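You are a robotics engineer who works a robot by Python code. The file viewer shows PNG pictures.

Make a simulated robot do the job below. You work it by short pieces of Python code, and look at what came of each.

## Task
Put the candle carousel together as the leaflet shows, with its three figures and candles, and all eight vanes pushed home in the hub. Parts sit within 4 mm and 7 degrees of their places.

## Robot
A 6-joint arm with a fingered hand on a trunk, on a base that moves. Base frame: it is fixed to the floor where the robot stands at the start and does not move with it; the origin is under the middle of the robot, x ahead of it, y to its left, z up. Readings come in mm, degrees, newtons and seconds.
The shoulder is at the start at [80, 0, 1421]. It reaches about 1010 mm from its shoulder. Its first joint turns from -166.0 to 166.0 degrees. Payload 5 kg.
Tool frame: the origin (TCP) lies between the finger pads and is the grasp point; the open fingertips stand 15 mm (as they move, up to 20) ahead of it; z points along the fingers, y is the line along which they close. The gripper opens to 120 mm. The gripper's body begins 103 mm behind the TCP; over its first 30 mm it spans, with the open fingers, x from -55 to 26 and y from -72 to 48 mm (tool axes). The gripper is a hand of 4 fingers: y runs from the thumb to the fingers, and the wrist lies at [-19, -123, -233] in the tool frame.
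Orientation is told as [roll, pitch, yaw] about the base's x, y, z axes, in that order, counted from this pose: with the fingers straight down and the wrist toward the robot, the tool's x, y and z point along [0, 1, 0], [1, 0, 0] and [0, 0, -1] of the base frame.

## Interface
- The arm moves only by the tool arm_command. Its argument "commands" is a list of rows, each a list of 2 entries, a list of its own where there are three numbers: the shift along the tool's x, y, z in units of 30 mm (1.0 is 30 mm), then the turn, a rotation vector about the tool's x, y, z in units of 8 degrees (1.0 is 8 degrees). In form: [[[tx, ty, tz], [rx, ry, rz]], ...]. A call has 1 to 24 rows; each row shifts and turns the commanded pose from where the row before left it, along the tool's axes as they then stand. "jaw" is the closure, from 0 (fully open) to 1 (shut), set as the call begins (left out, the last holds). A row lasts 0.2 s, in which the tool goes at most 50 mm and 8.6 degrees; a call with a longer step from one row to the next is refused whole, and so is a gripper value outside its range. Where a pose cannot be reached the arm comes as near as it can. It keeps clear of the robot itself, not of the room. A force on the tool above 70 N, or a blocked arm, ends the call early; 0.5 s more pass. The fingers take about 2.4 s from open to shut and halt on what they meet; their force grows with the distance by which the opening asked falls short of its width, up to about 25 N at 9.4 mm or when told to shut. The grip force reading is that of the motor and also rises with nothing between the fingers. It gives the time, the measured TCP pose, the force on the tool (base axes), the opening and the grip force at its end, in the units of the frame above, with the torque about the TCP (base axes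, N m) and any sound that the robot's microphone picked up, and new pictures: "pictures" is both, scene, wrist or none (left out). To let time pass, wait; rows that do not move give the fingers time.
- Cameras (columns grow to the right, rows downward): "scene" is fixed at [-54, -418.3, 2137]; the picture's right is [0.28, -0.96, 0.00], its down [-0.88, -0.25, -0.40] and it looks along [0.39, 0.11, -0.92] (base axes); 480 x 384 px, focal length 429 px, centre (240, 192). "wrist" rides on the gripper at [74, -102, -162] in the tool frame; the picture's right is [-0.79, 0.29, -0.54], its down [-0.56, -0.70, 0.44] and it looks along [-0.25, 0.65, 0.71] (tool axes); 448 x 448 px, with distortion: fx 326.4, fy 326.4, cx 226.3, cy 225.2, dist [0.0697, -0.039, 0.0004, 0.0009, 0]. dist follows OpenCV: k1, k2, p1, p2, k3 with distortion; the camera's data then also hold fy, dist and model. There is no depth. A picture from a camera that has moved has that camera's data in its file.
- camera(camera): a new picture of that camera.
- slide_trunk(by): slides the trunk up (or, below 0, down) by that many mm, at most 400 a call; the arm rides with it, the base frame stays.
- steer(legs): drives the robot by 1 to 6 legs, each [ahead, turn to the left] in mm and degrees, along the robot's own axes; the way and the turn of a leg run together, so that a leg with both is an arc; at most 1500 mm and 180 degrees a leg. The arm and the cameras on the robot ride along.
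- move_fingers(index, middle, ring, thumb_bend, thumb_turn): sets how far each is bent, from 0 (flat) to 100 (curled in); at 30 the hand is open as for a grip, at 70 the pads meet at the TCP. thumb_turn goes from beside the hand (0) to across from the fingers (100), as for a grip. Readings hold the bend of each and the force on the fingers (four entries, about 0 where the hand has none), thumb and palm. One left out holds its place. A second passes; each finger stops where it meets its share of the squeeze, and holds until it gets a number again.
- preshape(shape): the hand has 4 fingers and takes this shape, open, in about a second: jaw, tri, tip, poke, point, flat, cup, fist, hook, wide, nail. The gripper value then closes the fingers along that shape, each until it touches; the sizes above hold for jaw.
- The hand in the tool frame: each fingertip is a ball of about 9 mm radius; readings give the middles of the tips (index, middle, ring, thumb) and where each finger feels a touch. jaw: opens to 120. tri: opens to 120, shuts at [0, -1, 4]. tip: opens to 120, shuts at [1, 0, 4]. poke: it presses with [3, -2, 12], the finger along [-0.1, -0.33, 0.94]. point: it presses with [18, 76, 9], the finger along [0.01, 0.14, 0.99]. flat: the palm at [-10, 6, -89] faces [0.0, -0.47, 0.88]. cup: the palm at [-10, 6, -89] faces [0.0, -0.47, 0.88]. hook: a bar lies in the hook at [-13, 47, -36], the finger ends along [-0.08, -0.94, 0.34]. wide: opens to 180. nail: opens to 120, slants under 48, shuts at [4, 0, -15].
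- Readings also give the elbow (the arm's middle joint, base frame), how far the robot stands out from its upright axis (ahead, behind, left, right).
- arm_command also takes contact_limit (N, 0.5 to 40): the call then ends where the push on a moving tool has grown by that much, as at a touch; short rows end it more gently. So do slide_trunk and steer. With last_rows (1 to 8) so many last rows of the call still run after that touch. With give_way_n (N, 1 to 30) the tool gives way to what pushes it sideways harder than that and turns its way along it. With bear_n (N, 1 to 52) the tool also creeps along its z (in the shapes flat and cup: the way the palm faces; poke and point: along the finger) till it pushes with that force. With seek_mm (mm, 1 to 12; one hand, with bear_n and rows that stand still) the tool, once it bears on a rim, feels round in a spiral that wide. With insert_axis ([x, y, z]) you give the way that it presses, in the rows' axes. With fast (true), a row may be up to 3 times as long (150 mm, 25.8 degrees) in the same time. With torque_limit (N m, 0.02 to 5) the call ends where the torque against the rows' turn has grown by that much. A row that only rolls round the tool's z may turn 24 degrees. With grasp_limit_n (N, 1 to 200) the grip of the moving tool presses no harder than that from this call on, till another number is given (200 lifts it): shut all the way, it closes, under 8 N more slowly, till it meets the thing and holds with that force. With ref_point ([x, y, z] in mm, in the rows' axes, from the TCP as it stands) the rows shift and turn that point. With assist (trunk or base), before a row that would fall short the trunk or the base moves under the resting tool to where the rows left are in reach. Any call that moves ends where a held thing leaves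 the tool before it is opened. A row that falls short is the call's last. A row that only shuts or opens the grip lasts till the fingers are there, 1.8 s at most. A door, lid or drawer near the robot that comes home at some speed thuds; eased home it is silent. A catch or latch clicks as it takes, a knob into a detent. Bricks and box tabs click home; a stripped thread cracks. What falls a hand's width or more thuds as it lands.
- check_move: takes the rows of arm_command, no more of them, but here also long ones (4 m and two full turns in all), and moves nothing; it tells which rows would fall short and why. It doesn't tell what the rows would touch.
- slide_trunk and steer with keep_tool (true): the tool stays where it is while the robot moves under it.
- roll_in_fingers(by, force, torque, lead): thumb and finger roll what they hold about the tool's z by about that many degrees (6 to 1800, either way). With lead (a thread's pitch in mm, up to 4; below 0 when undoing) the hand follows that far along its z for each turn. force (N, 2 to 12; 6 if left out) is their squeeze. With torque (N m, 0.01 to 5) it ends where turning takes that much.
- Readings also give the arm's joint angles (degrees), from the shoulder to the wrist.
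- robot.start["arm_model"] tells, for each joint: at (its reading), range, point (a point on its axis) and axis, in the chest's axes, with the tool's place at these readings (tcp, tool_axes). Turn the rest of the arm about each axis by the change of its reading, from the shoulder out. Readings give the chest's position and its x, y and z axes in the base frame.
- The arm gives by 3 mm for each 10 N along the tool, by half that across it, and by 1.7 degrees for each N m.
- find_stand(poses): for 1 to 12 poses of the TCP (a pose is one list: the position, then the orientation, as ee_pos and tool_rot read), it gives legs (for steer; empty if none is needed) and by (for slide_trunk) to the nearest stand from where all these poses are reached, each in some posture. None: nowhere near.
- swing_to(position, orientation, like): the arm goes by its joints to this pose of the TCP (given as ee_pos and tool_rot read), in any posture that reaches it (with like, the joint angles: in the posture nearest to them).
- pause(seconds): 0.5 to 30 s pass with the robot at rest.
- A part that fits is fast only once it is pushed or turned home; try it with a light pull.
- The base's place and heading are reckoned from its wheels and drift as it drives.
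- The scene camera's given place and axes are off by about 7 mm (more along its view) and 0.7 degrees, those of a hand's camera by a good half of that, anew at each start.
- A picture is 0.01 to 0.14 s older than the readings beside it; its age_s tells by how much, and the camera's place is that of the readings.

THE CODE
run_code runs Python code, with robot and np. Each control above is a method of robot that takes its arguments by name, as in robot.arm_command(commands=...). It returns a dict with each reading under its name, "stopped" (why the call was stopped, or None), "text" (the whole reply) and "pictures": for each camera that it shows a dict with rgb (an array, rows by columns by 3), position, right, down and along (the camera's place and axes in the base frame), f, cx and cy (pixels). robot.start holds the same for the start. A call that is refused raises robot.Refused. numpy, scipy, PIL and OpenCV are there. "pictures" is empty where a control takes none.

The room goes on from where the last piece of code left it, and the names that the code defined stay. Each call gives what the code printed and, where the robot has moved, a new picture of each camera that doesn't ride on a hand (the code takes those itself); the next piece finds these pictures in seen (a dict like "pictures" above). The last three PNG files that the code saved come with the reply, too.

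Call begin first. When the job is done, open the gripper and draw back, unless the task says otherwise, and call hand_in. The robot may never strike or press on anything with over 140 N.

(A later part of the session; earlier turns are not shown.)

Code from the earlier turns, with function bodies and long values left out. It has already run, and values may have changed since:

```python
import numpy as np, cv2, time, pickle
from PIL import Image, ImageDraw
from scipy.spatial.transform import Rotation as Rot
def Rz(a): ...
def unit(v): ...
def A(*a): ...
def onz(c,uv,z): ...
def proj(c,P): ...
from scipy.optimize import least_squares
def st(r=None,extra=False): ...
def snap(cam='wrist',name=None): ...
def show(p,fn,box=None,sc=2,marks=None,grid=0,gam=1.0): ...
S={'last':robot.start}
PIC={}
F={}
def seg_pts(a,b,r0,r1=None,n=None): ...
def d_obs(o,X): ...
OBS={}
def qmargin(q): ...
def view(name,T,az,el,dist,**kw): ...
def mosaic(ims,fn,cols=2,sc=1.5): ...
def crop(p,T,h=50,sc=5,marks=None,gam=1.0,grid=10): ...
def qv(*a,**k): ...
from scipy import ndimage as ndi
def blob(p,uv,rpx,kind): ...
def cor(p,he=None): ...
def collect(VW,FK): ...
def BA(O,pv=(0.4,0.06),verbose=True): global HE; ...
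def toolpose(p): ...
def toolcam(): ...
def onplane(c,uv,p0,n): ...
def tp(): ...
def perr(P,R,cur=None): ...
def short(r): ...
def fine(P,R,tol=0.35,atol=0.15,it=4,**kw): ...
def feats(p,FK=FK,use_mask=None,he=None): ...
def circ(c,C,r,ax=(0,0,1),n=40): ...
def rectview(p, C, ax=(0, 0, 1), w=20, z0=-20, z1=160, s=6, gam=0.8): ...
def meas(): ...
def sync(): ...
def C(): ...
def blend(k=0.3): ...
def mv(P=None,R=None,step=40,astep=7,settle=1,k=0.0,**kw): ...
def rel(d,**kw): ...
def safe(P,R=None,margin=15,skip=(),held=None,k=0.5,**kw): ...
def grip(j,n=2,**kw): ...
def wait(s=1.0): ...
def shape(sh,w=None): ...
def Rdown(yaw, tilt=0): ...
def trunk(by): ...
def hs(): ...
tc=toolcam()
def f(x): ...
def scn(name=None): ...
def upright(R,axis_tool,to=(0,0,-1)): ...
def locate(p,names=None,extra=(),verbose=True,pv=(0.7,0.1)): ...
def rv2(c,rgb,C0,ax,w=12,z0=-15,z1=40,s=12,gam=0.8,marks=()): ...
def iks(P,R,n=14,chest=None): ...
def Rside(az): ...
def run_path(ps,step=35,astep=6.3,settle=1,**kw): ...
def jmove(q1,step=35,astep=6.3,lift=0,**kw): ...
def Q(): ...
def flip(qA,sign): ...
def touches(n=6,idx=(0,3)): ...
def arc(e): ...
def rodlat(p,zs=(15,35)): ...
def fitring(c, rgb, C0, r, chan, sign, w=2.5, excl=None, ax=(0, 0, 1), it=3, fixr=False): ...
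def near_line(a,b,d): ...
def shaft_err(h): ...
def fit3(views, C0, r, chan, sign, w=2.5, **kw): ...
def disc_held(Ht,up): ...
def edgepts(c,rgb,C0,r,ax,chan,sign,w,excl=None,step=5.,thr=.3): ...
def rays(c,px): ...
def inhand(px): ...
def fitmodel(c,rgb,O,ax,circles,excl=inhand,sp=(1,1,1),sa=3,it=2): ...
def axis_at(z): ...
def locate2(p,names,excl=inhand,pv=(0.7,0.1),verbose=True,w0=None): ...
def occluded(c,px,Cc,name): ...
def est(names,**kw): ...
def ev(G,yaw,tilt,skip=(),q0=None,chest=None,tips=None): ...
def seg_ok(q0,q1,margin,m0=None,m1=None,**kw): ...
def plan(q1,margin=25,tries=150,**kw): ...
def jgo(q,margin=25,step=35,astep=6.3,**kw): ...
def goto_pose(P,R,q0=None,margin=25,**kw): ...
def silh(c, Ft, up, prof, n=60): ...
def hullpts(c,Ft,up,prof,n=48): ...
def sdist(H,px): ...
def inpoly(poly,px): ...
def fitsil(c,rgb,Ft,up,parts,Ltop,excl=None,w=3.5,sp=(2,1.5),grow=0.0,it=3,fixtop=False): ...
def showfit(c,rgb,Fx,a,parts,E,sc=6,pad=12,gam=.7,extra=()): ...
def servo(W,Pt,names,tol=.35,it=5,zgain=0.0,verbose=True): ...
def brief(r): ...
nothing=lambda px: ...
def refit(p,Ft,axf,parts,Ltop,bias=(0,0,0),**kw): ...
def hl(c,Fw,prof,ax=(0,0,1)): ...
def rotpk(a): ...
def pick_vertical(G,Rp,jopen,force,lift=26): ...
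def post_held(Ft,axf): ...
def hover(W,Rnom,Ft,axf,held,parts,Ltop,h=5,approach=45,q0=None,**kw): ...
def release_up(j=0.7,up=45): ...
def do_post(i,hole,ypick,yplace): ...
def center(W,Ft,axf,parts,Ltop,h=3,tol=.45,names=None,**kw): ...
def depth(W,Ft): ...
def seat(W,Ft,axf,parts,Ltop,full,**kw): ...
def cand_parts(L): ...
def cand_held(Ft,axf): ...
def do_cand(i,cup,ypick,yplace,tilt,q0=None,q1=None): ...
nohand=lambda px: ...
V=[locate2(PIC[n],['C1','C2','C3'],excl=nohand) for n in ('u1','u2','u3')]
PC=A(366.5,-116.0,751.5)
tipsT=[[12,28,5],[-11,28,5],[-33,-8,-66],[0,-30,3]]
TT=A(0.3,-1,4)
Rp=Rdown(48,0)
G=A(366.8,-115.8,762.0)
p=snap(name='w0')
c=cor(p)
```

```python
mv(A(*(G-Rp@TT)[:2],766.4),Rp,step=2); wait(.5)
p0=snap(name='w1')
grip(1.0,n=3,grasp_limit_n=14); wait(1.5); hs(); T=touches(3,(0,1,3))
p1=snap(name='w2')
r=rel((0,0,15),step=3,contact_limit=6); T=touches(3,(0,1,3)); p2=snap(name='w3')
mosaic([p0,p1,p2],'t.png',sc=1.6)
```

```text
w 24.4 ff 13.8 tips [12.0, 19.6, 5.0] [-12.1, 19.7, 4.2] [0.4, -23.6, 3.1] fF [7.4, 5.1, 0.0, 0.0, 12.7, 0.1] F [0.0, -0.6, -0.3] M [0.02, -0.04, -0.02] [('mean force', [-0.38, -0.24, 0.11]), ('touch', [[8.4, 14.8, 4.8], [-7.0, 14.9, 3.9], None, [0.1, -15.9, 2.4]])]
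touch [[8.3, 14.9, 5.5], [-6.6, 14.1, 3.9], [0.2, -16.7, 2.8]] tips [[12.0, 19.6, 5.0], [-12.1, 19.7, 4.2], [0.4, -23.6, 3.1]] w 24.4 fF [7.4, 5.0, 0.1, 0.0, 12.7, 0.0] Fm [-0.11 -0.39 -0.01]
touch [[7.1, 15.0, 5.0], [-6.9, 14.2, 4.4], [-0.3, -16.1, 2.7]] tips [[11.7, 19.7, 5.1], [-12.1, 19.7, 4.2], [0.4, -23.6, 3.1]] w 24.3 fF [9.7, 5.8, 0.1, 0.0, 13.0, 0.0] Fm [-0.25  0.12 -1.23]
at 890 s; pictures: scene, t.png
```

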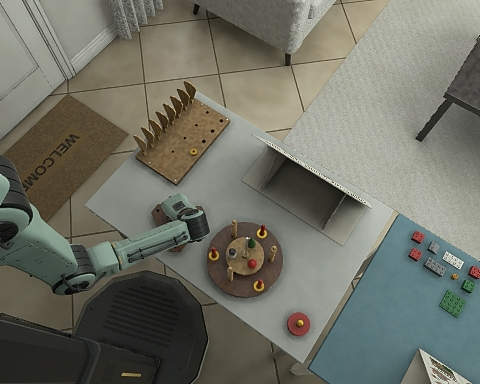

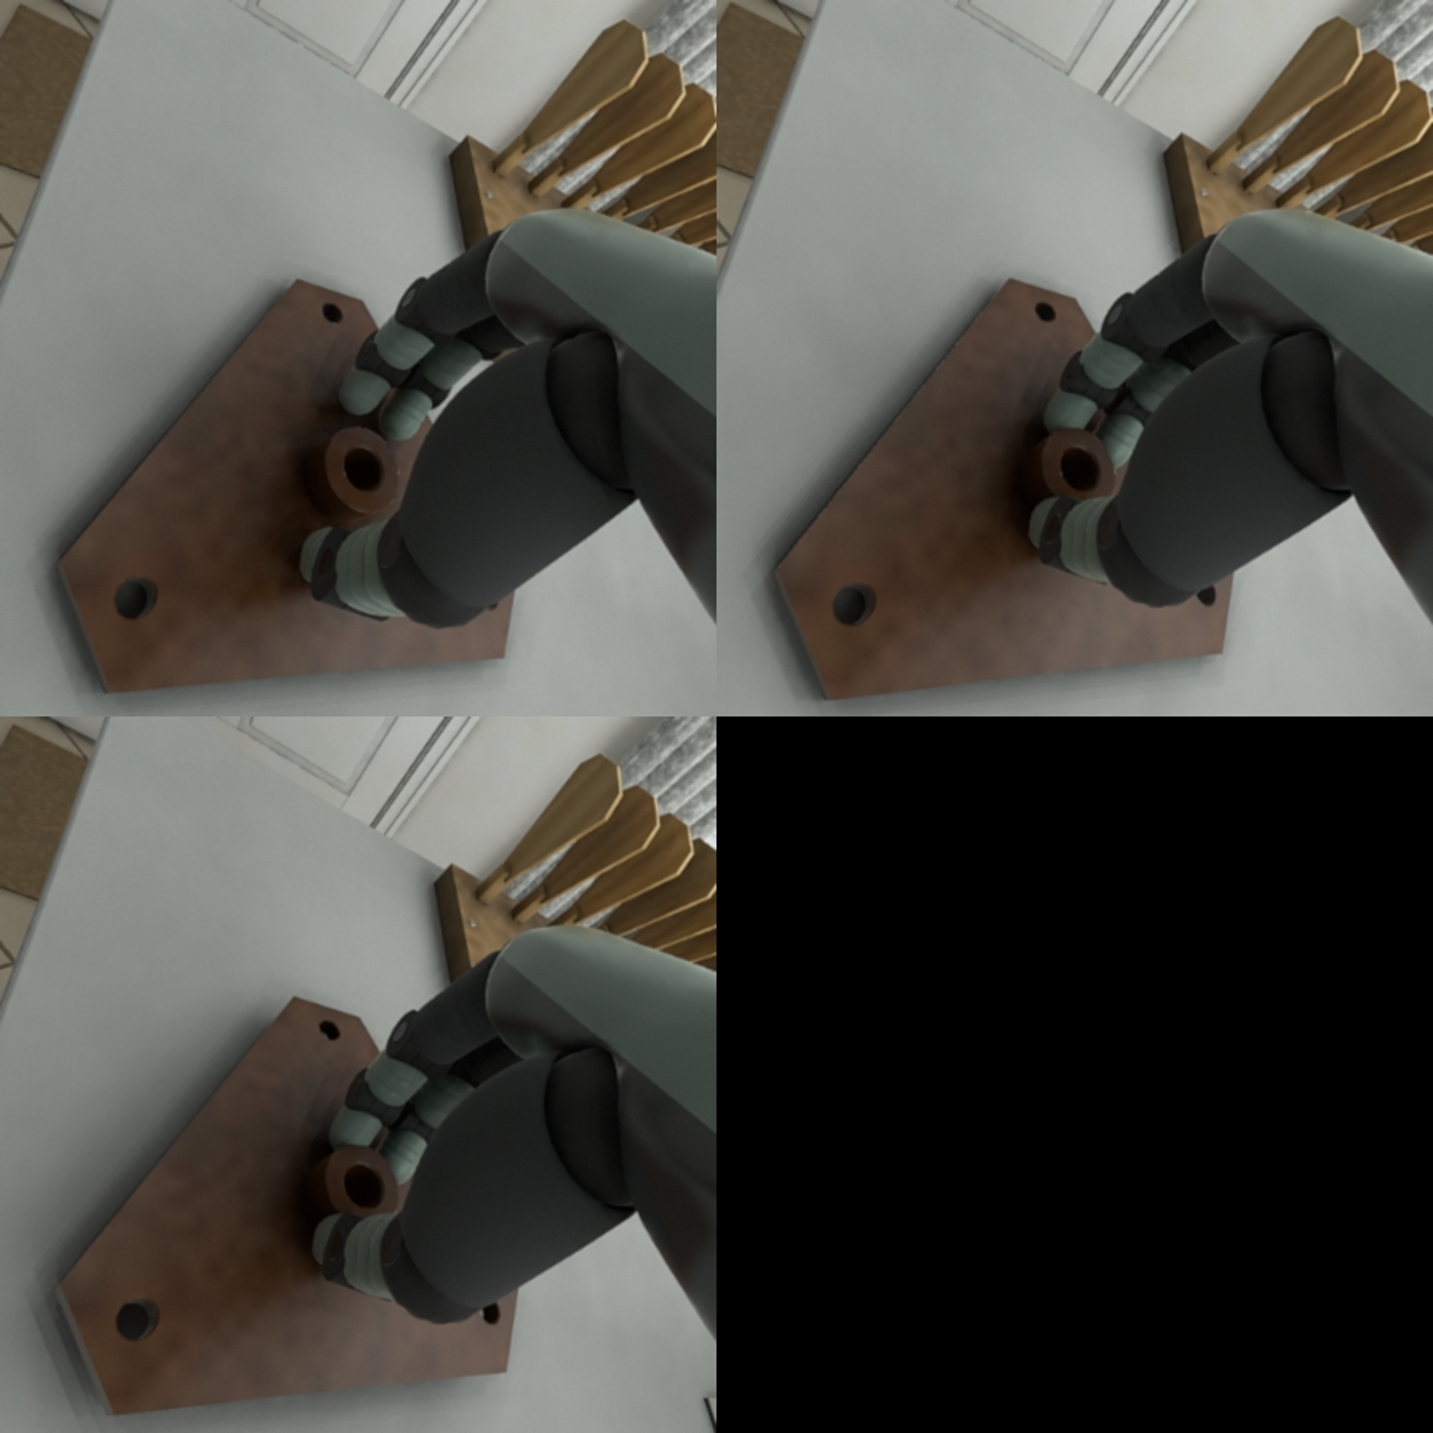

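```python
ZP=749.8
for n in ('u4','u5','w0','w1'):
    c=cor(PIC[n]); hl=[]
    for a in (72.8,192.8,312.8):
        X=A(*PC[:2],ZP)+84*A(np.cos(np.radians(a)),np.sin(np.radians(a)),0)
        if n[0]=='w' and a>300: continue
        o=fitring(c,c['rgb'],X,5.6,(1,0,0),1,w=3); hl.append(o[0]); print(n,a,o)
    print('  dists',[round(np.linalg.norm(hl[i]-hl[i-1]),2) for i in range(len(hl))],np.mean(hl,0))
    for zt in (765.8,767.8):
        print('  boss',fitring(c,c['rgb'],A(366.8,-115.8,zt),9,(1,0,0),1,w=2))
    if n=='u4':
        cc=np.mean(hl,0)
        for u in [(17,338),(87,290),(387,345),(418,401),(228,682),(115,681)]:
            X=onz(c,(u[0]/1.7-.5,u[1]/1.7-.5),ZP)-cc
            ang=np.degrees(np.arctan2(X[1],X[0])); k=np.round((ang-72.8)/120); print('  corner',(Rz(-(72.8+120*k))@X)[:2])
```

```text
u4 72.8 (array([391.8 , -36.33, 749.8 ]), np.float64(5.640197518177698), 72)
u4 192.8 (array([ 284.23, -135.65,  749.8 ]), np.float64(6.059663733050052), 72)
u4 312.8 (array([ 424.5 , -178.93,  749.8 ]), np.float64(5.677787144131594), 72)
  dists [np.float64(146.31), np.float64(146.41), np.float64(146.79)] [ 366.84 -116.97  749.8 ]
  boss (array([ 367.94, -116.43,  765.8 ]), np.float64(9.331754697599063), 72)
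  boss (array([ 367.01, -116.77,  767.8 ]), np.float64(9.250050258351015), 72)
  corner [98.68 18.84]
  corner [ 98.36 -19.34]
  corner [98.79 18.79]
  corner [ 98.18 -18.14]
  corner [98.9  19.45]
  corner [ 99.75 -19.33]
u5 72.8 (array([392.15, -34.39, 749.8 ]), np.float64(5.888439666500533), 72)
u5 192.8 (array([ 284.83, -133.88,  749.8 ]), np.float64(5.837856446624575), 66)
u5 312.8 (array([ 424.75, -177.32,  749.8 ]), np.float64(5.621505023305182), 72)
  dists [np.float64(146.59), np.float64(146.34), np.float64(146.51)] [ 367.24 -115.2   749.8 ]
  boss (array([ 367.7 , -115.29,  765.8 ]), np.float64(8.614623514324299), 65)
  boss (array([ 366.89, -114.88,  767.8 ]), np.float64(8.536428105390657), 63)
w0 72.8 (array([392.74, -34.27, 749.8 ]), np.float64(5.626884106539461), 72)
w0 192.8 (array([ 284.83, -134.34,  749.8 ]), np.float64(5.813822825819356), 61)
  dists [np.float64(147.17), np.float64(147.17)] [338.79 -84.3  749.8 ]
  boss (array([ 368.43, -115.25,  765.8 ]), np.float64(8.568940454414411), 61)
  boss (array([ 367.13, -115.57,  767.8 ]), np.float64(8.499146626389495), 59)
w1 72.8 (array([390.61, -34.97, 749.8 ]), np.float64(5.473039805097865), 70)
w1 192.8 (array([ 284.09, -133.7 ,  749.8 ]), np.float64(5.781708020706323), 65)
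  dists [np.float64(145.23), np.float64(145.23)] [337.35 -84.33 749.8 ]
  boss (array([ 366.54, -114.83,  765.8 ]), np.float64(8.519276586860748), 64)
  boss (array([ 365.01, -115.16,  767.8 ]), np.float64(8.415335144055044), 64)
at 890 s; pictures: none, as the robot has not moved
```

```python
src='''
def m_circ(Cc,r,n=36,ax=(0,0,1),chan=None,sign=0,a0=0,a1=360):
    ax=unit(ax); e1=A(1,0,0) if abs(ax[2])>.999 else unit(np.cross([0.01,0.02,1],ax)); e2=np.cross(ax,e1); t=np.radians(np.linspace(a0,a1,n,endpoint=False))[:,None]
    D=np.cos(t)*e1+np.sin(t)*e2; return dict(X=np.array(Cc)+r*D,T=np.cross(ax,D),N=D,chan=chan,sign=sign)
def m_line(a,b,n=12,chan=None,sign=0,N=None,trim=.06):
    a=np.array(a,float); b=np.array(b,float); t=np.linspace(trim,1-trim,n)[:,None]; T=np.tile(unit(b-a),(n,1))
    return dict(X=a+(b-a)*t,T=T,N=None if N is None else np.tile(N,(n,1)),chan=chan,sign=sign)
def edges_of(c,rgb,O,Rm,model,w,excl=None,thr=.25):
    img=cv2.GaussianBlur(np.sqrt(rgb.astype(np.float32)/255)*255,(0,0),.5); out=[]
    for m in model:
        X=m['X']@Rm.T+O; px=np.atleast_2d(proj(c,X)); tg=np.atleast_2d(proj(c,X+.2*m['T']@Rm.T))-px; tg/=np.linalg.norm(tg,axis=1)[:,None]; nn=np.stack([tg[:,1],-tg[:,0]],1)
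        if m['N'] is not None: nn*=np.sign(((np.atleast_2d(proj(c,X+.2*m['N']@Rm.T))-px)*nn).sum(1))[:,None]
        ok=(px.min(1)>w+1)&(px.max(1)<446-w)&((X-c['position'])@c['along']>30)
        if excl is not None: ok&=~excl(px)
        o=np.arange(-w,w+.01,.1); uv=px[:,None,:]+nn[:,None,:]*o[None,:,None]
        pr=np.stack([ndi.map_coordinates(img[...,ch],[uv[...,1],uv[...,0]],order=3,mode='nearest') for ch in range(3)],-1)
        g=np.gradient(ndi.gaussian_filter1d(pr,3,axis=1),axis=1)
        g=np.linalg.norm(g,axis=2) if m['chan'] is None else (m['sign']*(g@np.array(m['chan'],float)) if m['sign'] else abs(g@np.array(m['chan'],float)))
        ii=g.argmax(1); ok&=(ii>1)&(ii<len(o)-2)&(g.max(1)>thr)
        out.append((m['X'][ok],uv[np.arange(len(px)),ii][ok],nn[ok]))
    return out
def track(c,rgb,O,Rm,model,excl=None,ws=(4,2.5,1.5),sp=(3,3,3),sa=(3,3,3),thr=.25,fs=.5):
    O0=np.array(O,float); R0_=np.array(Rm); x=np.zeros(6)
    un=lambda x:(O0+R0_@x[:3],R0_@Rot.from_rotvec(np.radians(x[3:])).as_matrix())
    for w in ws:
        E=edges_of(c,rgb,*un(x),model,w,excl,thr); X=np.vstack([e[0] for e in E]); U=np.vstack([e[1] for e in E]); N=np.vstack([e[2] for e in E])
        def f(x):
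            O,Rm=un(x); return np.r_[((proj(c,X@Rm.T+O)-U)*N).sum(1)/fs,x[:3]/np.array(sp),x[3:]/np.array(sa)]
        s=least_squares(f,x,loss='cauchy',f_scale=1.3); x=s.x
    O,Rm=un(x); res=s.fun[:-6]*fs
    return O,Rm,dict(U=U,x=x,med=float(np.median(abs(res))),n=(int((abs(res)<.7).sum()),len(res)),cov=np.sqrt(np.diag(np.linalg.inv(s.jac.T@s.jac))))
def showtrack(c,rgb,O,Rm,model,info=None,sc=2,pad=15,gam=.7,extra=(),box=None):
    ps=[np.atleast_2d(proj(c,m['X']@Rm.T+O)) for m in model]; al=np.vstack(ps); lo=np.maximum(al.min(0)-pad,0); hi=np.minimum(al.max(0)+pad,448)
    if box is not None: lo,hi=A(*box[:2]),A(*box[2:])
    im=show(rgb,None,box=(*lo,*hi),sc=sc,marks=ps+list(extra),gam=gam,grid=10 if sc>=4 else 0); d=ImageDraw.Draw(im); lo=np.round(lo)
    if info:
        for u,v in info['U']: x,y=(u-lo[0]+.5)*sc,(v-lo[1]+.5)*sc; d.rectangle((x-1,y-1,x,y),fill=(255,0,255))
    return im
'''
open('lib15.py','w').write(src); exec(src)
MP=[]; hexc=[]
for k in range(3):
    Rk=Rz(120*k); MP.append(m_circ(Rk@A(84,0,0),5.65,24,chan=(1,0,0),sign=1)); hexc+=[Rk@A(98,-19,0),Rk@A(98,19,0)]
for i in range(6):
    a,b=hexc[i],hexc[(i+1)%6]; MP.append(m_line(a,b,8 if i%2==0 else 20,chan=(-1,0,1),sign=1,N=unit(np.cross(b-a,[0,0,1]))))
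MP.append(m_circ(A(0,0,17),8.6,24,chan=(1,0,0),sign=1))
HT=np.array([(448,150),(350,128),(305,140),(300,155),(250,175),(228,205),(205,250),(206,270),(232,272),(245,300),(240,306),(200,306),(192,330),(205,350),(250,368),(275,383),(300,374),(395,315),(448,405)],np.float32)
exT=lambda px:inpoly(HT,px)
P,R=PIC['w1']['tcp']; Op=R.T@(A(*PC[:2],ZP)-P); Rpl=R.T@Rz(72.8)
Op,Rpl,inf=track(tc,PIC['w3']['rgb'],Op,Rpl,MP,exT,ws=(8,5,3,1.5)); print(Op,Rpl[:,2],inf['x'],inf['med'],inf['n'],inf['cov'])
showtrack(tc,PIC['w3']['rgb'],Op,Rpl,MP,inf,sc=3.5).save('t.png')
```

```text
[ 0.15 -0.77 15.36] [-0.    0.02 -1.  ] [ 0.43 -0.29  1.74  0.51  0.87  0.75] 0.33608900611140996 (126, 146) [0.05 0.09 0.18 0.15 0.11 0.06]
at 890 s; pictures: t.png
```

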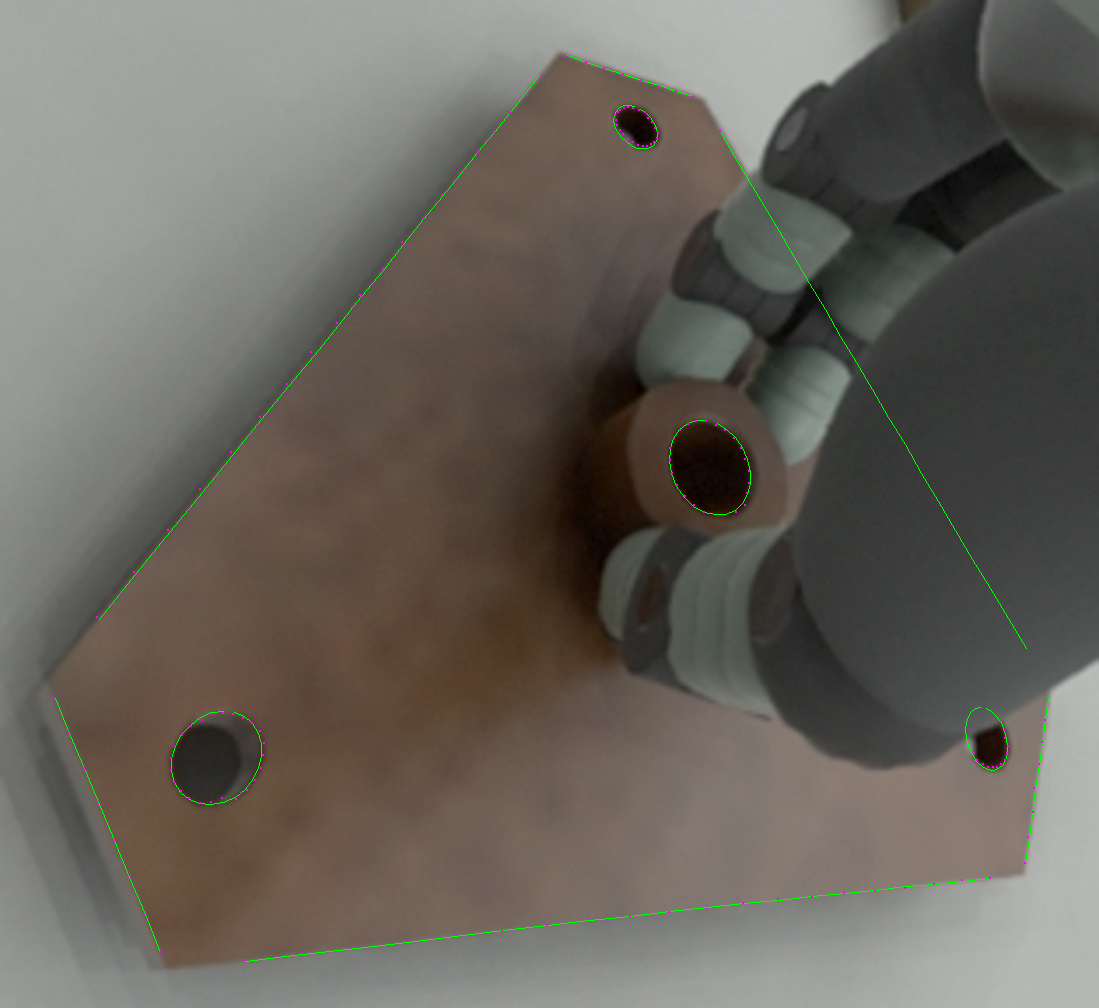

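```python
OBS.pop('tri',None); OBS.pop('tris',None)
def heldplate():
    pts=[seg_pts(hexc[i]*.96+A(0,0,-4),hexc[(i+1)%6]*.96+A(0,0,-4),5,n=14) for i in range(6)]+[seg_pts(hexc[i]*.6+A(0,0,-4),hexc[(i+1)%6]*.6+A(0,0,-4),5,n=8) for i in range(6)]
    H=np.vstack(pts); H[:,:3]=H[:,:3]@Rpl.T+Op; return H
HP=heldplate()
tt=np.array([F['tH1'],F['tH2'],F['tH3']]); TC=tt.mean(0)
angs=[np.degrees(np.arctan2(*(t-TC)[[1,0]])) for t in tt]; AT=np.mean([angs[0],angs[1]+120,angs[2]-120]); print(TC,angs,AT,[np.linalg.norm((t-TC)[:2]) for t in tt])
def plate_pose(Ow,ang):
    R=Rz(ang)@Rpl.T; return np.array(Ow,float)-R@Op,R
safe(C()[0]+A(0,0,60),margin=3,held=HP,step=15)
P,R=plate_pose(A(360,-150,1005),60); safe(P,R,held=HP,step=25,astep=4); st(None,True)
P,R=plate_pose(A(TC[0]+35,TC[1]+45,1005),AT); safe(P,R,held=HP,step=20,astep=3,margin=10); st(None,True); wait(.6)
p=snap(name='w4')
Op,Rpl,inf=track(tc,p['rgb'],Op,Rpl,MP,exT,ws=(4,2.5,1.5)); print(Op,Rpl[:,2],inf['x'],inf['med'],inf['n'])
c=cor(p); show(p,'w.png',sc=2.2,marks=[circ(c,F[k],17) for k in ('C1','C2','C3')]+[circ(c,t,4.5) for t in tt]+[circ(c,F['tS'],4)])
```

```text
[ 314.09 -366.12  911.16] [np.float64(41.78941626444625), np.float64(-78.17441496792213), np.float64(161.67405517529767)] 41.7630188239406 [np.float64(83.83416882711907), np.float64(84.06009874669533), np.float64(83.99325053654748)]
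t 893.2 pos [360.2, -150.2, 1020.4] rot [0.3, -1.1, 34.8] F [-0.8, 0.3, -1.1] M [-0.04, 0.0, 0.01] w 23.7 ff 14.0 stop: None
   q [51.9, -8.1, 0.0, 123.7, 40.3, -108.1, -71.0] elbow [69.1, 13.9, 1140.8] tips [[11.0, 20.0, 5.3], [-11.2, 18.9, 5.2], [-34.0, -5.4, -78.2], [0.5, -23.5, 3.1]] fF [10.0, 7.1, 0.0, 0.0, 12.4, 0.0] bend [63.0, 63.0, 100.0, 61.0, 100.0]
    touch : [[9.0, 14.1, 4.7], [-7.8, 13.6, 4.3], None, [-0.3, -17.6, 2.7]]
t 895.4 pos [349.3, -322.3, 1020.5] rot [0.0, -1.2, 16.5] F [-0.9, 0.0, -1.3] M [0.05, 0.0, -0.01] w 23.7 ff 13.6 stop: None
   q [68.0, 6.0, 0.0, 108.5, 39.7, -105.7, -70.4] elbow [107.4, -75.2, 1146.7] tips [[11.0, 20.0, 5.3], [-11.2, 18.9, 5.2], [-34.0, -5.4, -78.2], [0.5, -23.5, 3.1]] fF [9.8, 6.8, 0.0, 0.0, 12.4, 0.0] bend [63.0, 63.0, 100.0, 61.0, 100.0]
    touch : [[8.3, 14.1, 5.2], [-6.2, 14.3, 5.0], None, [0.3, -17.9, 2.3]]
[ 0.41 -1.13 15.19] [-0.03  0.02 -1.  ] [-0.22  0.39  0.16  1.4  -0.68  0.85] 0.4815754148266068 (86, 118)
at 896 s; pictures: scene, w.png
```

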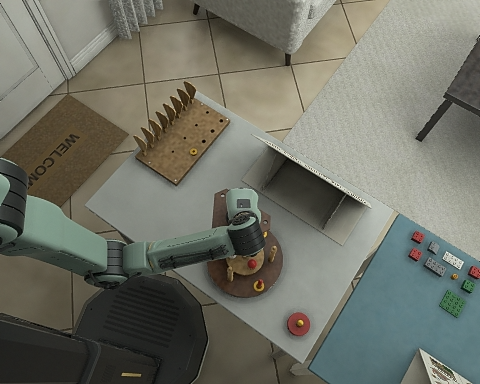

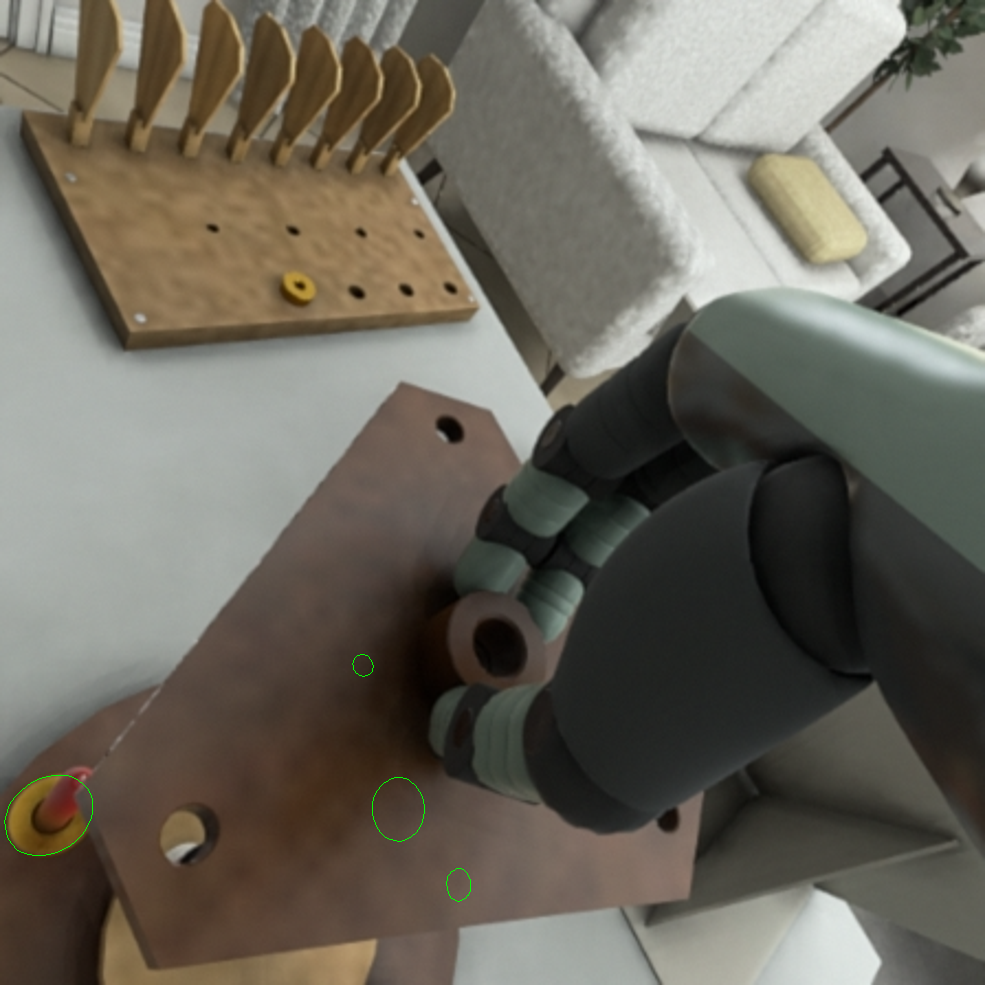

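```python
MP[3:9]=[m_line(hexc[i],hexc[(i+1)%6],8 if i%2==0 else 20,N=unit(np.cross(hexc[(i+1)%6]-hexc[i],[0,0,1]))) for i in range(6)]
def fitplate(p,ws=(3,2,1.5)):
    global Op,Rpl
    Op,Rpl,inf=track(tc,p['rgb'],Op,Rpl,MP,exT,ws=ws); print('plate',Op,np.degrees(Rpl[:2,2]),round(np.degrees(np.arctan2(Rpl[0,0],Rpl[1,0])),2),round(inf['med'],2),inf['n']); return inf
inf=fitplate(PIC['w3']); inf=fitplate(PIC['w4'],(5,3,1.5))
for i in range(2):
    wait(2); p=snap(); inf=fitplate(p)
hs()
showtrack(tc,p['rgb'],Op,Rpl,MP,inf,sc=3.5).save('t.png')
```

```text
plate [ 0.14 -0.88 15.07] [-0.31  1.01] 25.27 0.31 (123, 146)
plate [ 0.7  -1.32 14.93] [-2.05  1.08] 26.08 0.36 (99, 134)
plate [ 0.7  -1.31 14.95] [-2.04  1.12] 26.08 0.38 (103, 134)
plate [ 1.06 -1.09 15.22] [-1.81  1.09] 25.72 0.31 (109, 138)
w 22.9 ff 14.7 tips [11.9, 20.2, 4.8] [-11.2, 18.9, 5.2] [0.5, -23.5, 3.1] fF [8.6, 5.9, 0.0, 0.1, 12.1, 0.1] F [-0.3, -0.3, -0.2] M [0.0, 0.02, 0.0] [('mean force', [0.01, -0.07, -1.27]), ('touch', [[7.2, 15.3, 5.3], [-7.0, 14.2, 5.2], None, [0.7, -16.2, 3.6]])]
at 900 s; pictures: scene, t.png
```

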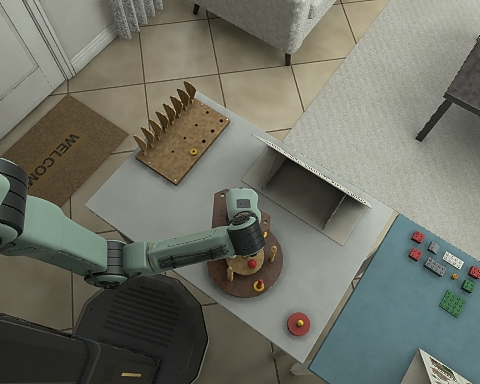

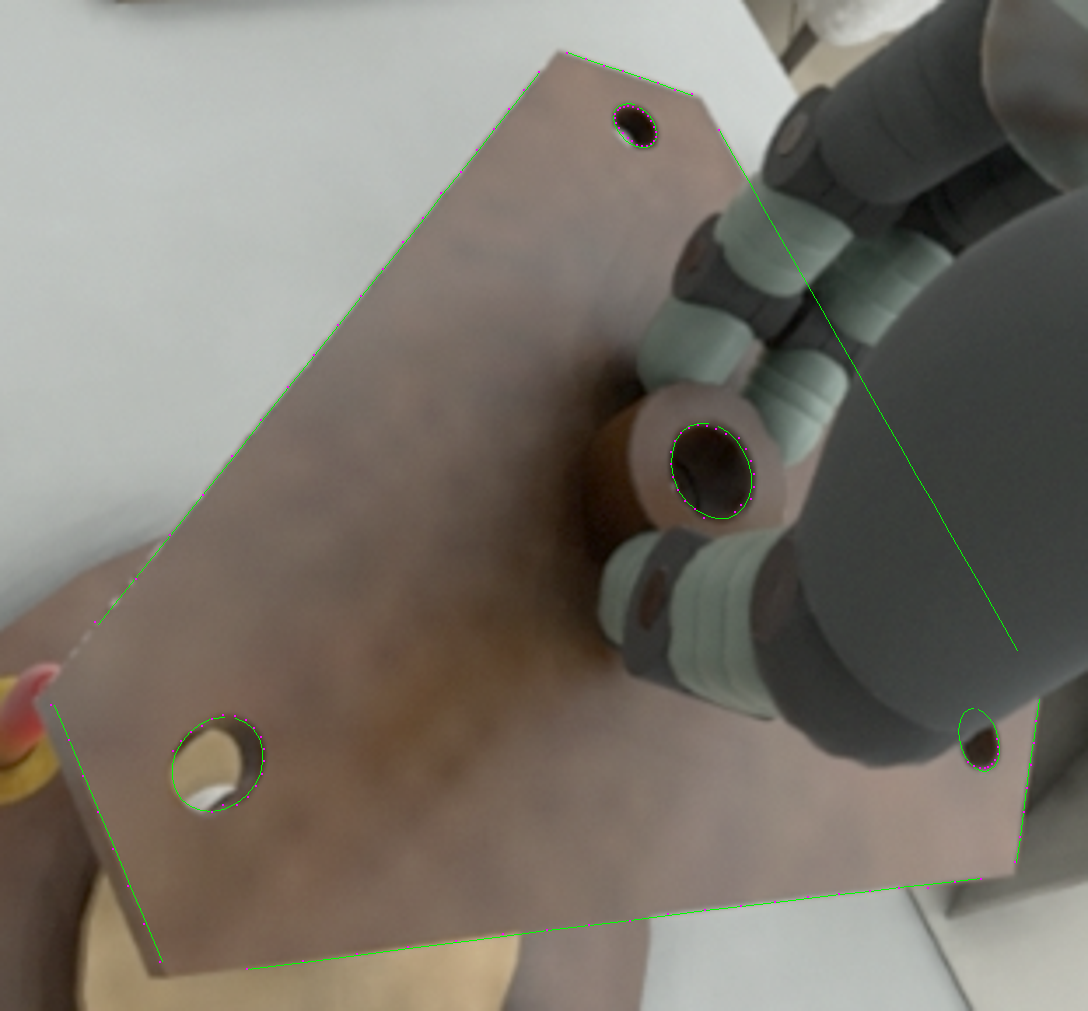

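```python
HP=heldplate()
P,R=plate_pose(A(F['tS'][0],F['tS'][1],1000),AT); safe(P,R,held=HP,step=12,astep=2,margin=3); wait(.6)
p=snap(name='w5'); inf=fitplate(p)
def platepoly(): 
    return cv2.convexHull(np.vstack([proj(tc,(np.array(hexc)*1.02+A(0,0,dz))@Rpl.T+Op) for dz in (1,-9)]).astype(np.float32)).reshape(-1,2)
def exP():
    pp=platepoly(); return lambda px: (exT(px)|inpoly(pp,px)) if len(px) else np.zeros(0,bool)
c=locate2(p,['C1','C2','C3'],excl=exP())
print('plate centre',c['P']+c['R']@Op,'by readings',meas()[0]+meas()[1]@Op)
show(p,'w.png',sc=2.2,marks=[circ(c,F[k],17) for k in ('C1','C2','C3')]+[circ(c,t,4.5) for t in tt]+[circ(c,F['tS'],4)])
```

```text
plate [ 0.46 -0.93 15.26] [-0.55  0.53] 24.84 0.3 (104, 134)
locate2 [-0.51 -0.49  0.06  0.05 -0.05  0.04] {'C2': (50, 50)} dP [-0.3   0.6   0.27] dR [-0.    0.19  0.04]
plate centre [ 313.31 -366.46 1000.66] by readings [ 313.44 -367.16 1000.78]
at 902 s; pictures: scene, w.png
```

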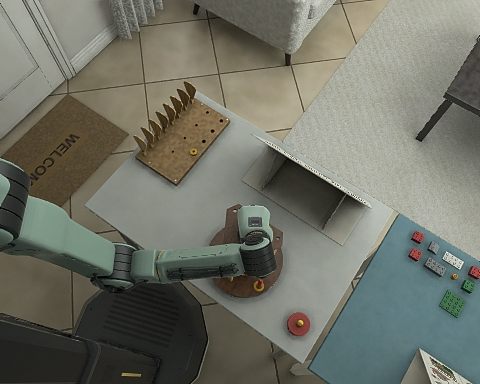

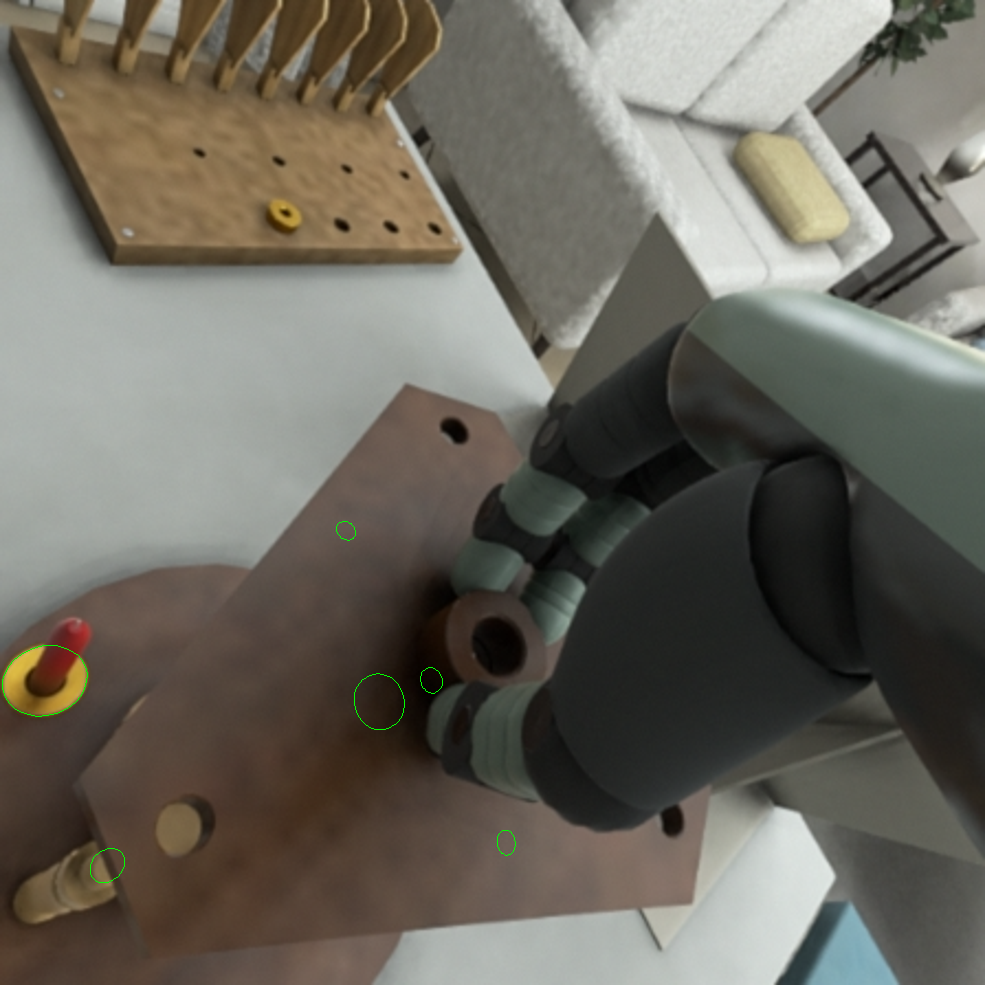

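```python
P,R=plate_pose(A(F['tS'][0],F['tS'][1],996),AT); mv(P,R,step=3,astep=1)
r=rel((0,0,-38),step=2,contact_limit=2); hs()
if not r.get('bad'):
    r=rel((0,0,-27),step=3,contact_limit=2); hs()
wait(.5); p=snap(name='w6'); inf=fitplate(p)
c=locate2(p,['C1','C2','C3'],excl=exP())
print('plate centre',c['P']+c['R']@Op,'by readings',meas()[0]+meas()[1]@Op)
show(p,'w.png',sc=2.2,marks=[circ(c,F[k],17) for k in ('C1','C2','C3')]+[circ(c,t,4.5) for t in tt]+[circ(c,F['tS'],4)])
```

```text
w 24.5 ff 14.0 tips [10.6, 19.5, 4.8] [-12.3, 18.3, 4.0] [0.5, -23.5, 3.1] fF [8.9, 4.9, 0.0, 0.0, 12.4, 0.1] F [0.6, 0.1, -0.5] M [0.01, 0.01, -0.01] [('touch', [[7.6, 13.9, 5.3], [-6.7, 13.7, 4.7], None, [-0.7, -17.3, 3.3]])]
w 24.5 ff 13.8 tips [10.6, 19.5, 4.8] [-12.3, 18.3, 4.0] [0.5, -23.5, 3.1] fF [8.9, 4.8, 0.1, 0.0, 12.3, 0.0] F [0.0, 0.2, -2.2] M [-0.02, 0.02, 0.02] [('touch', [[7.8, 14.6, 5.0], [-7.5, 13.3, 3.9], None, [-0.1, -16.5, 3.0]])]
plate [ 0.29 -1.4  14.86] [-0.98  0.96] 25.92 0.32 (102, 136)
locate2 [-0.06  0.32  0.05 -0.04 -0.   -0.02] {'C2': (59, 59)} dP [ 1.   -0.98 -0.56] dR [-0.4  -0.    0.01]
plate centre [ 314.22 -367.51  930.84] by readings [ 315.11 -367.66  931.66]
at 910 s; pictures: scene, w.png
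```

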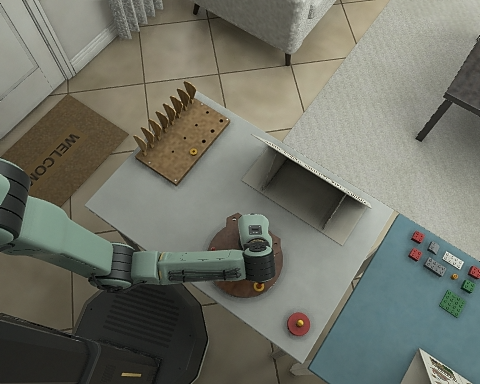

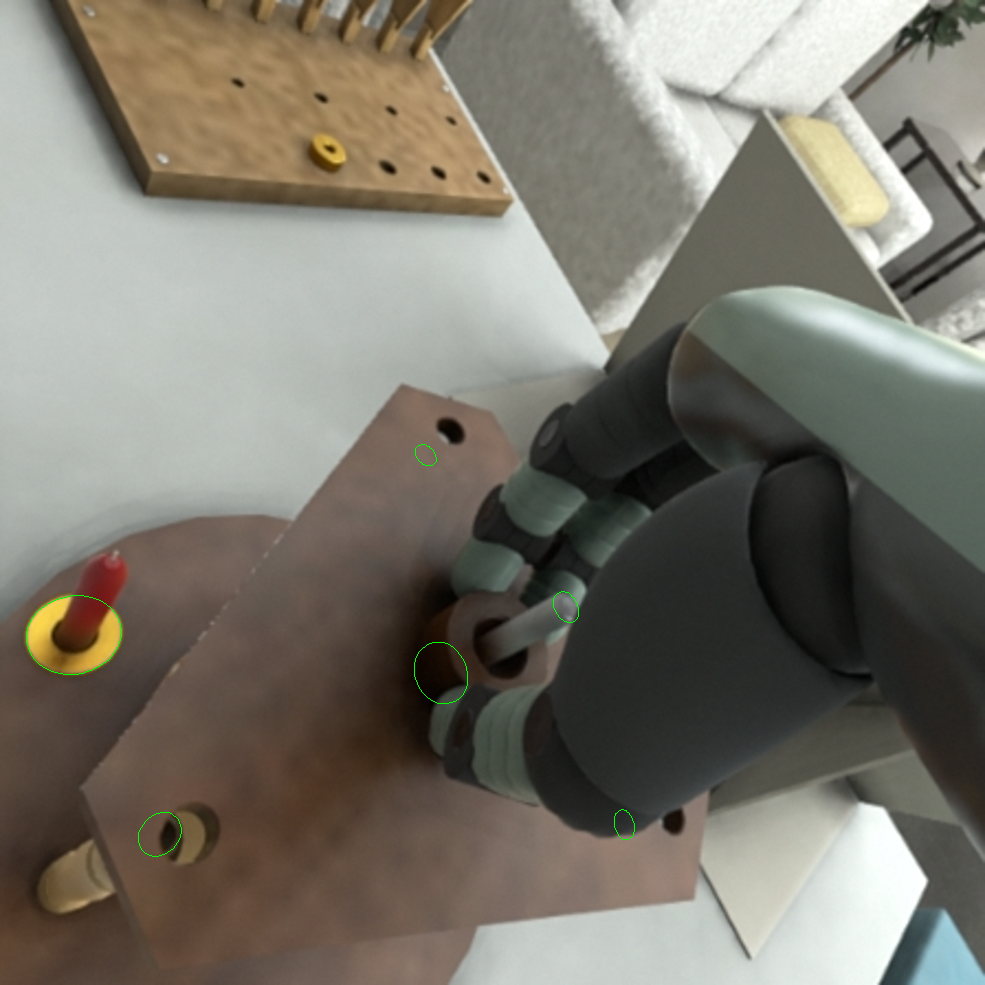

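```python
def plate_state(name=None):
    p=snap(name=name); fitplate(p); c=locate2(p,['C1','C2','C3'],excl=exP(),verbose=False)
    Ow=c['P']+c['R']@Op; Rw=c['R']@Rpl
    H=np.array([Ow+Rw@(Rz(a)@A(84,0,-8)) for a in (0,-120,120)])
    print(' O',Ow,'ang',round(np.degrees(np.arctan2(Rw[1,0],Rw[0,0])),2),'tilt',np.degrees(Rw[:2,2]),'holes-tenons',(H-tt).round(1).tolist())
    return c,Ow,Rw,H
def plate_fix(Ow,Rw,z,g=.8,ang=None,xy=None):
    P,R=C(); dR=Rot.from_rotvec(g*Rot.from_matrix(Rz(AT if ang is None else ang)@Rw.T).as_rotvec()).as_matrix()
    xy=TC[:2] if xy is None else xy
    On=P+R@Op+(A(*xy,z)-Ow)*A(g,g,1); Rn=dR@R; return mv(On-Rn@Op,Rn,step=3,astep=1,settle=2,contact_limit=2.5)
c,Ow,Rw,H=plate_state()
for i in range(3):
    plate_fix(Ow,Rw,922); c,Ow,Rw,H=plate_state('w7')
mosaic([crop(c,tt[2],h=30,sc=10,marks=[circ(c,tt[2],4.0),circ(c,H[2],5.6)],gam=.7),crop(c,tt[0],h=30,sc=10,marks=[circ(c,tt[0],4.0),circ(c,H[0],5.6)],gam=.7)],'t.png',sc=1)
```

```text
plate [ 0.26 -1.37 14.93] [-0.94  0.92] 25.91 0.32 (106, 134)
 O [ 314.28 -367.52  930.77] ang 42.84 tilt [0.49 0.15] holes-tenons [[-0.8, -0.2, 11.1], [1.6, -1.0, 12.2], [-0.4, -3.0, 11.5]]
plate [-0.02 -1.32 14.98] [0.15 0.77] 25.89 0.3 (114, 138)
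 O [ 314.73 -366.13  921.35] ang 42.38 tilt [-0.42  1.04] holes-tenons [[0.2, 0.6, 1.8], [1.5, 0.1, 4.4], [0.4, -1.1, 0.4]]
plate [-0.09 -1.33 14.99] [0.48 0.74] 25.94 0.4 (103, 136)
 O [ 314.66 -365.5   922.37] ang 41.66 tilt [-0.07  0.51] holes-tenons [[0.8, 0.5, 2.9], [0.3, 0.6, 4.5], [0.6, 0.6, 2.2]]
plate [-0.25 -1.3  15.02] [1.18 0.69] 25.9 0.32 (109, 139)
 O [ 314.64 -365.97  921.4 ] ang 41.82 tilt [-0.36  0.57] holes-tenons [[0.7, 0.2, 2.2], [0.6, 0.1, 3.7], [0.5, -0.1, 0.8]]
at 913 s; pictures: scene, t.png
```

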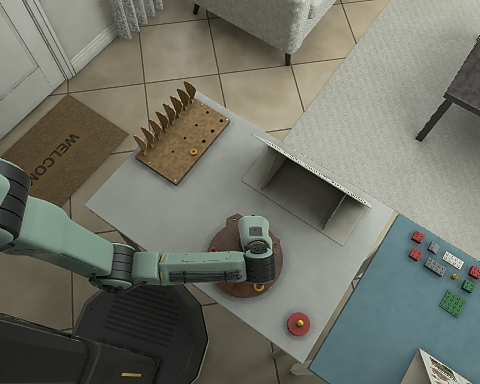

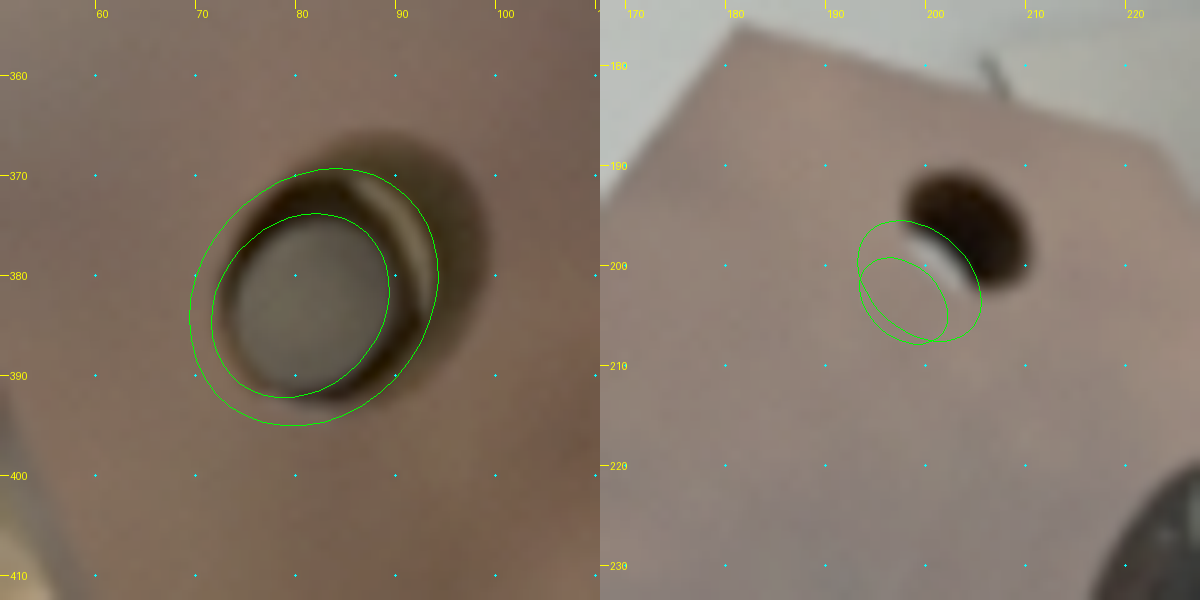

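```python
r=rel((-0.4,0,-9),step=1,contact_limit=2.5); hs(); c,Ow,Rw,H=plate_state('w8')
if not r.get('bad'):
    r=rel((0,0,-12),step=1,contact_limit=3); hs(); wait(.5); c,Ow,Rw,H=plate_state('w9')
show(c,'w.png',sc=2.2,marks=[circ(c,t,4.0) for t in tt],gam=.8)
```

```text
w 24.9 ff 13.8 tips [12.0, 18.2, 5.7] [-12.3, 18.3, 4.0] [0.5, -23.5, 3.1] fF [9.2, 5.1, 0.1, 0.0, 12.3, 0.0] F [0.6, 0.3, -1.7] M [0.02, 0.02, -0.02] [('touch', [[8.4, 13.8, 3.8], [-7.0, 15.0, 3.9], None, [-0.6, -17.2, 2.7]])]
plate [-0.25 -1.35 15.01] [1.17 0.61] 25.99 0.3 (105, 135)
 O [ 313.13 -366.84  912.69] ang 41.86 tilt [-0.37  0.55] holes-tenons [[-0.8, -0.6, -6.4], [-0.9, -0.7, -5.0], [-1.0, -1.0, -7.9]]
t 917.5 pos [314.0, -365.8, 922.8] rot [0.7, -0.8, 15.9] F [-0.1, -0.4, -0.3] M [0.05, 0.02, 0.01] w 24.9 ff 13.6 stop: stopped in row 9: the force on the tool changed by as much as was asked; the commanded pose now lies on the row's line, as far along as the tool got
    touch : [[8.2, 13.3, 3.9], [-5.9, 13.7, 4.4], None, [-0.5, -17.1, 2.4]]
    stopped in row 9 : the force on the tool changed by as much as was asked; the commanded pose now lies on the row's line, as far along as the tool got
w 24.9 ff 13.6 tips [12.0, 18.2, 5.7] [-12.3, 18.3, 4.0] [0.5, -23.5, 3.1] fF [9.8, 4.9, 0.0, 0.0, 12.4, 0.0] F [-0.1, -0.4, -0.3] M [0.05, 0.02, 0.01] [('touch', [[8.2, 13.3, 3.9], [-5.9, 13.7, 4.4], None, [-0.5, -17.1, 2.4]]), ('stopped in row 9', "the force on the tool changed by as much as was asked; the commanded pose now lies on the row's line, as far along as the tool got")]
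plate [ 0.06 -1.58 14.99] [0.26 1.29] 25.75 0.32 (94, 126)
 O [ 312.44 -366.35  907.67] ang 41.64 tilt [ 0.48 -0.19] holes-tenons [[-1.4, -0.3, -11.7], [-2.0, -0.2, -11.4], [-1.7, -0.2, -11.4]]
at 918 s; pictures: scene, w.png
```

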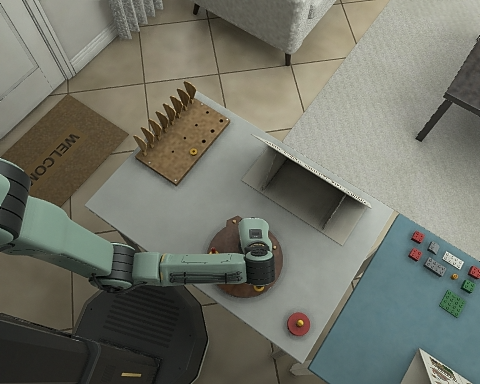

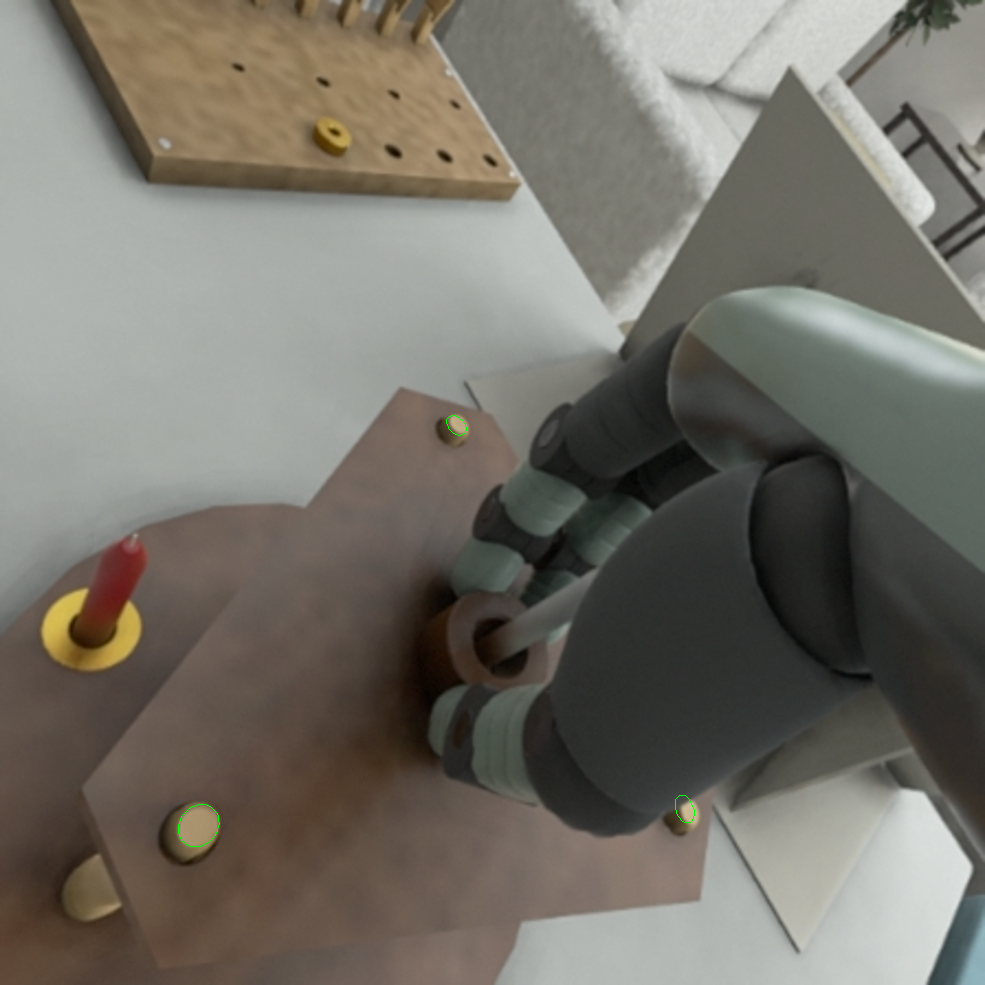

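```python
r=rel((0.8,0,-5),step=.8,contact_limit=4); hs(); wait(.5); c,Ow,Rw,H=plate_state('w10')
ims=[]
for cc,k in ((V[1],'tH2'),(V[2],'tH1'),(V[0],'tH1'),(V[2],'tH3')):
    im,_=rv2(cc,cc['rgb'],F[k],(0,0,1),w=14,z0=-35,z1=8,s=12,marks=[circ(cc,F[k]-A(0,0,12),9),circ(cc,F[k],4)]); ims.append(im)
mosaic(ims,'t.png',cols=4,sc=1)
```

```text
t 919.4 pos [314.1, -365.8, 922.7] rot [0.7, -0.8, 15.9] F [-0.4, 0.6, -0.2] M [0.0, 0.01, 0.01] w 24.9 ff 14.3 stop: stopped in row 4: the force on the tool changed by as much as was asked; the commanded pose now lies on the row's line, as far along as the tool got
    touch : [[7.5, 14.1, 4.2], [-7.0, 14.1, 4.5], None, [0.1, -17.7, 2.8]]
    stopped in row 4 : the force on the tool changed by as much as was asked; the commanded pose now lies on the row's line, as far along as the tool got
w 24.9 ff 14.3 tips [10.6, 19.5, 5.8] [-12.3, 18.3, 4.0] [0.5, -23.5, 3.1] fF [9.9, 5.0, 0.0, 0.0, 12.6, 0.0] F [-0.4, 0.6, -0.2] M [0.0, 0.01, 0.01] [('touch', [[7.5, 14.1, 4.2], [-7.0, 14.1, 4.5], None, [0.1, -17.7, 2.8]]), ('stopped in row 4', "the force on the tool changed by as much as was asked; the commanded pose now lies on the row's line, as far along as the tool got")]
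plate [ 0.09 -1.61 14.94] [0.31 1.21] 25.63 0.27 (98, 130)
 O [ 312.59 -366.39  907.84] ang 41.51 tilt [ 0.4  -0.15] holes-tenons [[-1.2, -0.4, -11.5], [-2.0, -0.3, -11.1], [-1.5, -0.0, -11.4]]
at 920 s; pictures: scene, t.png
```

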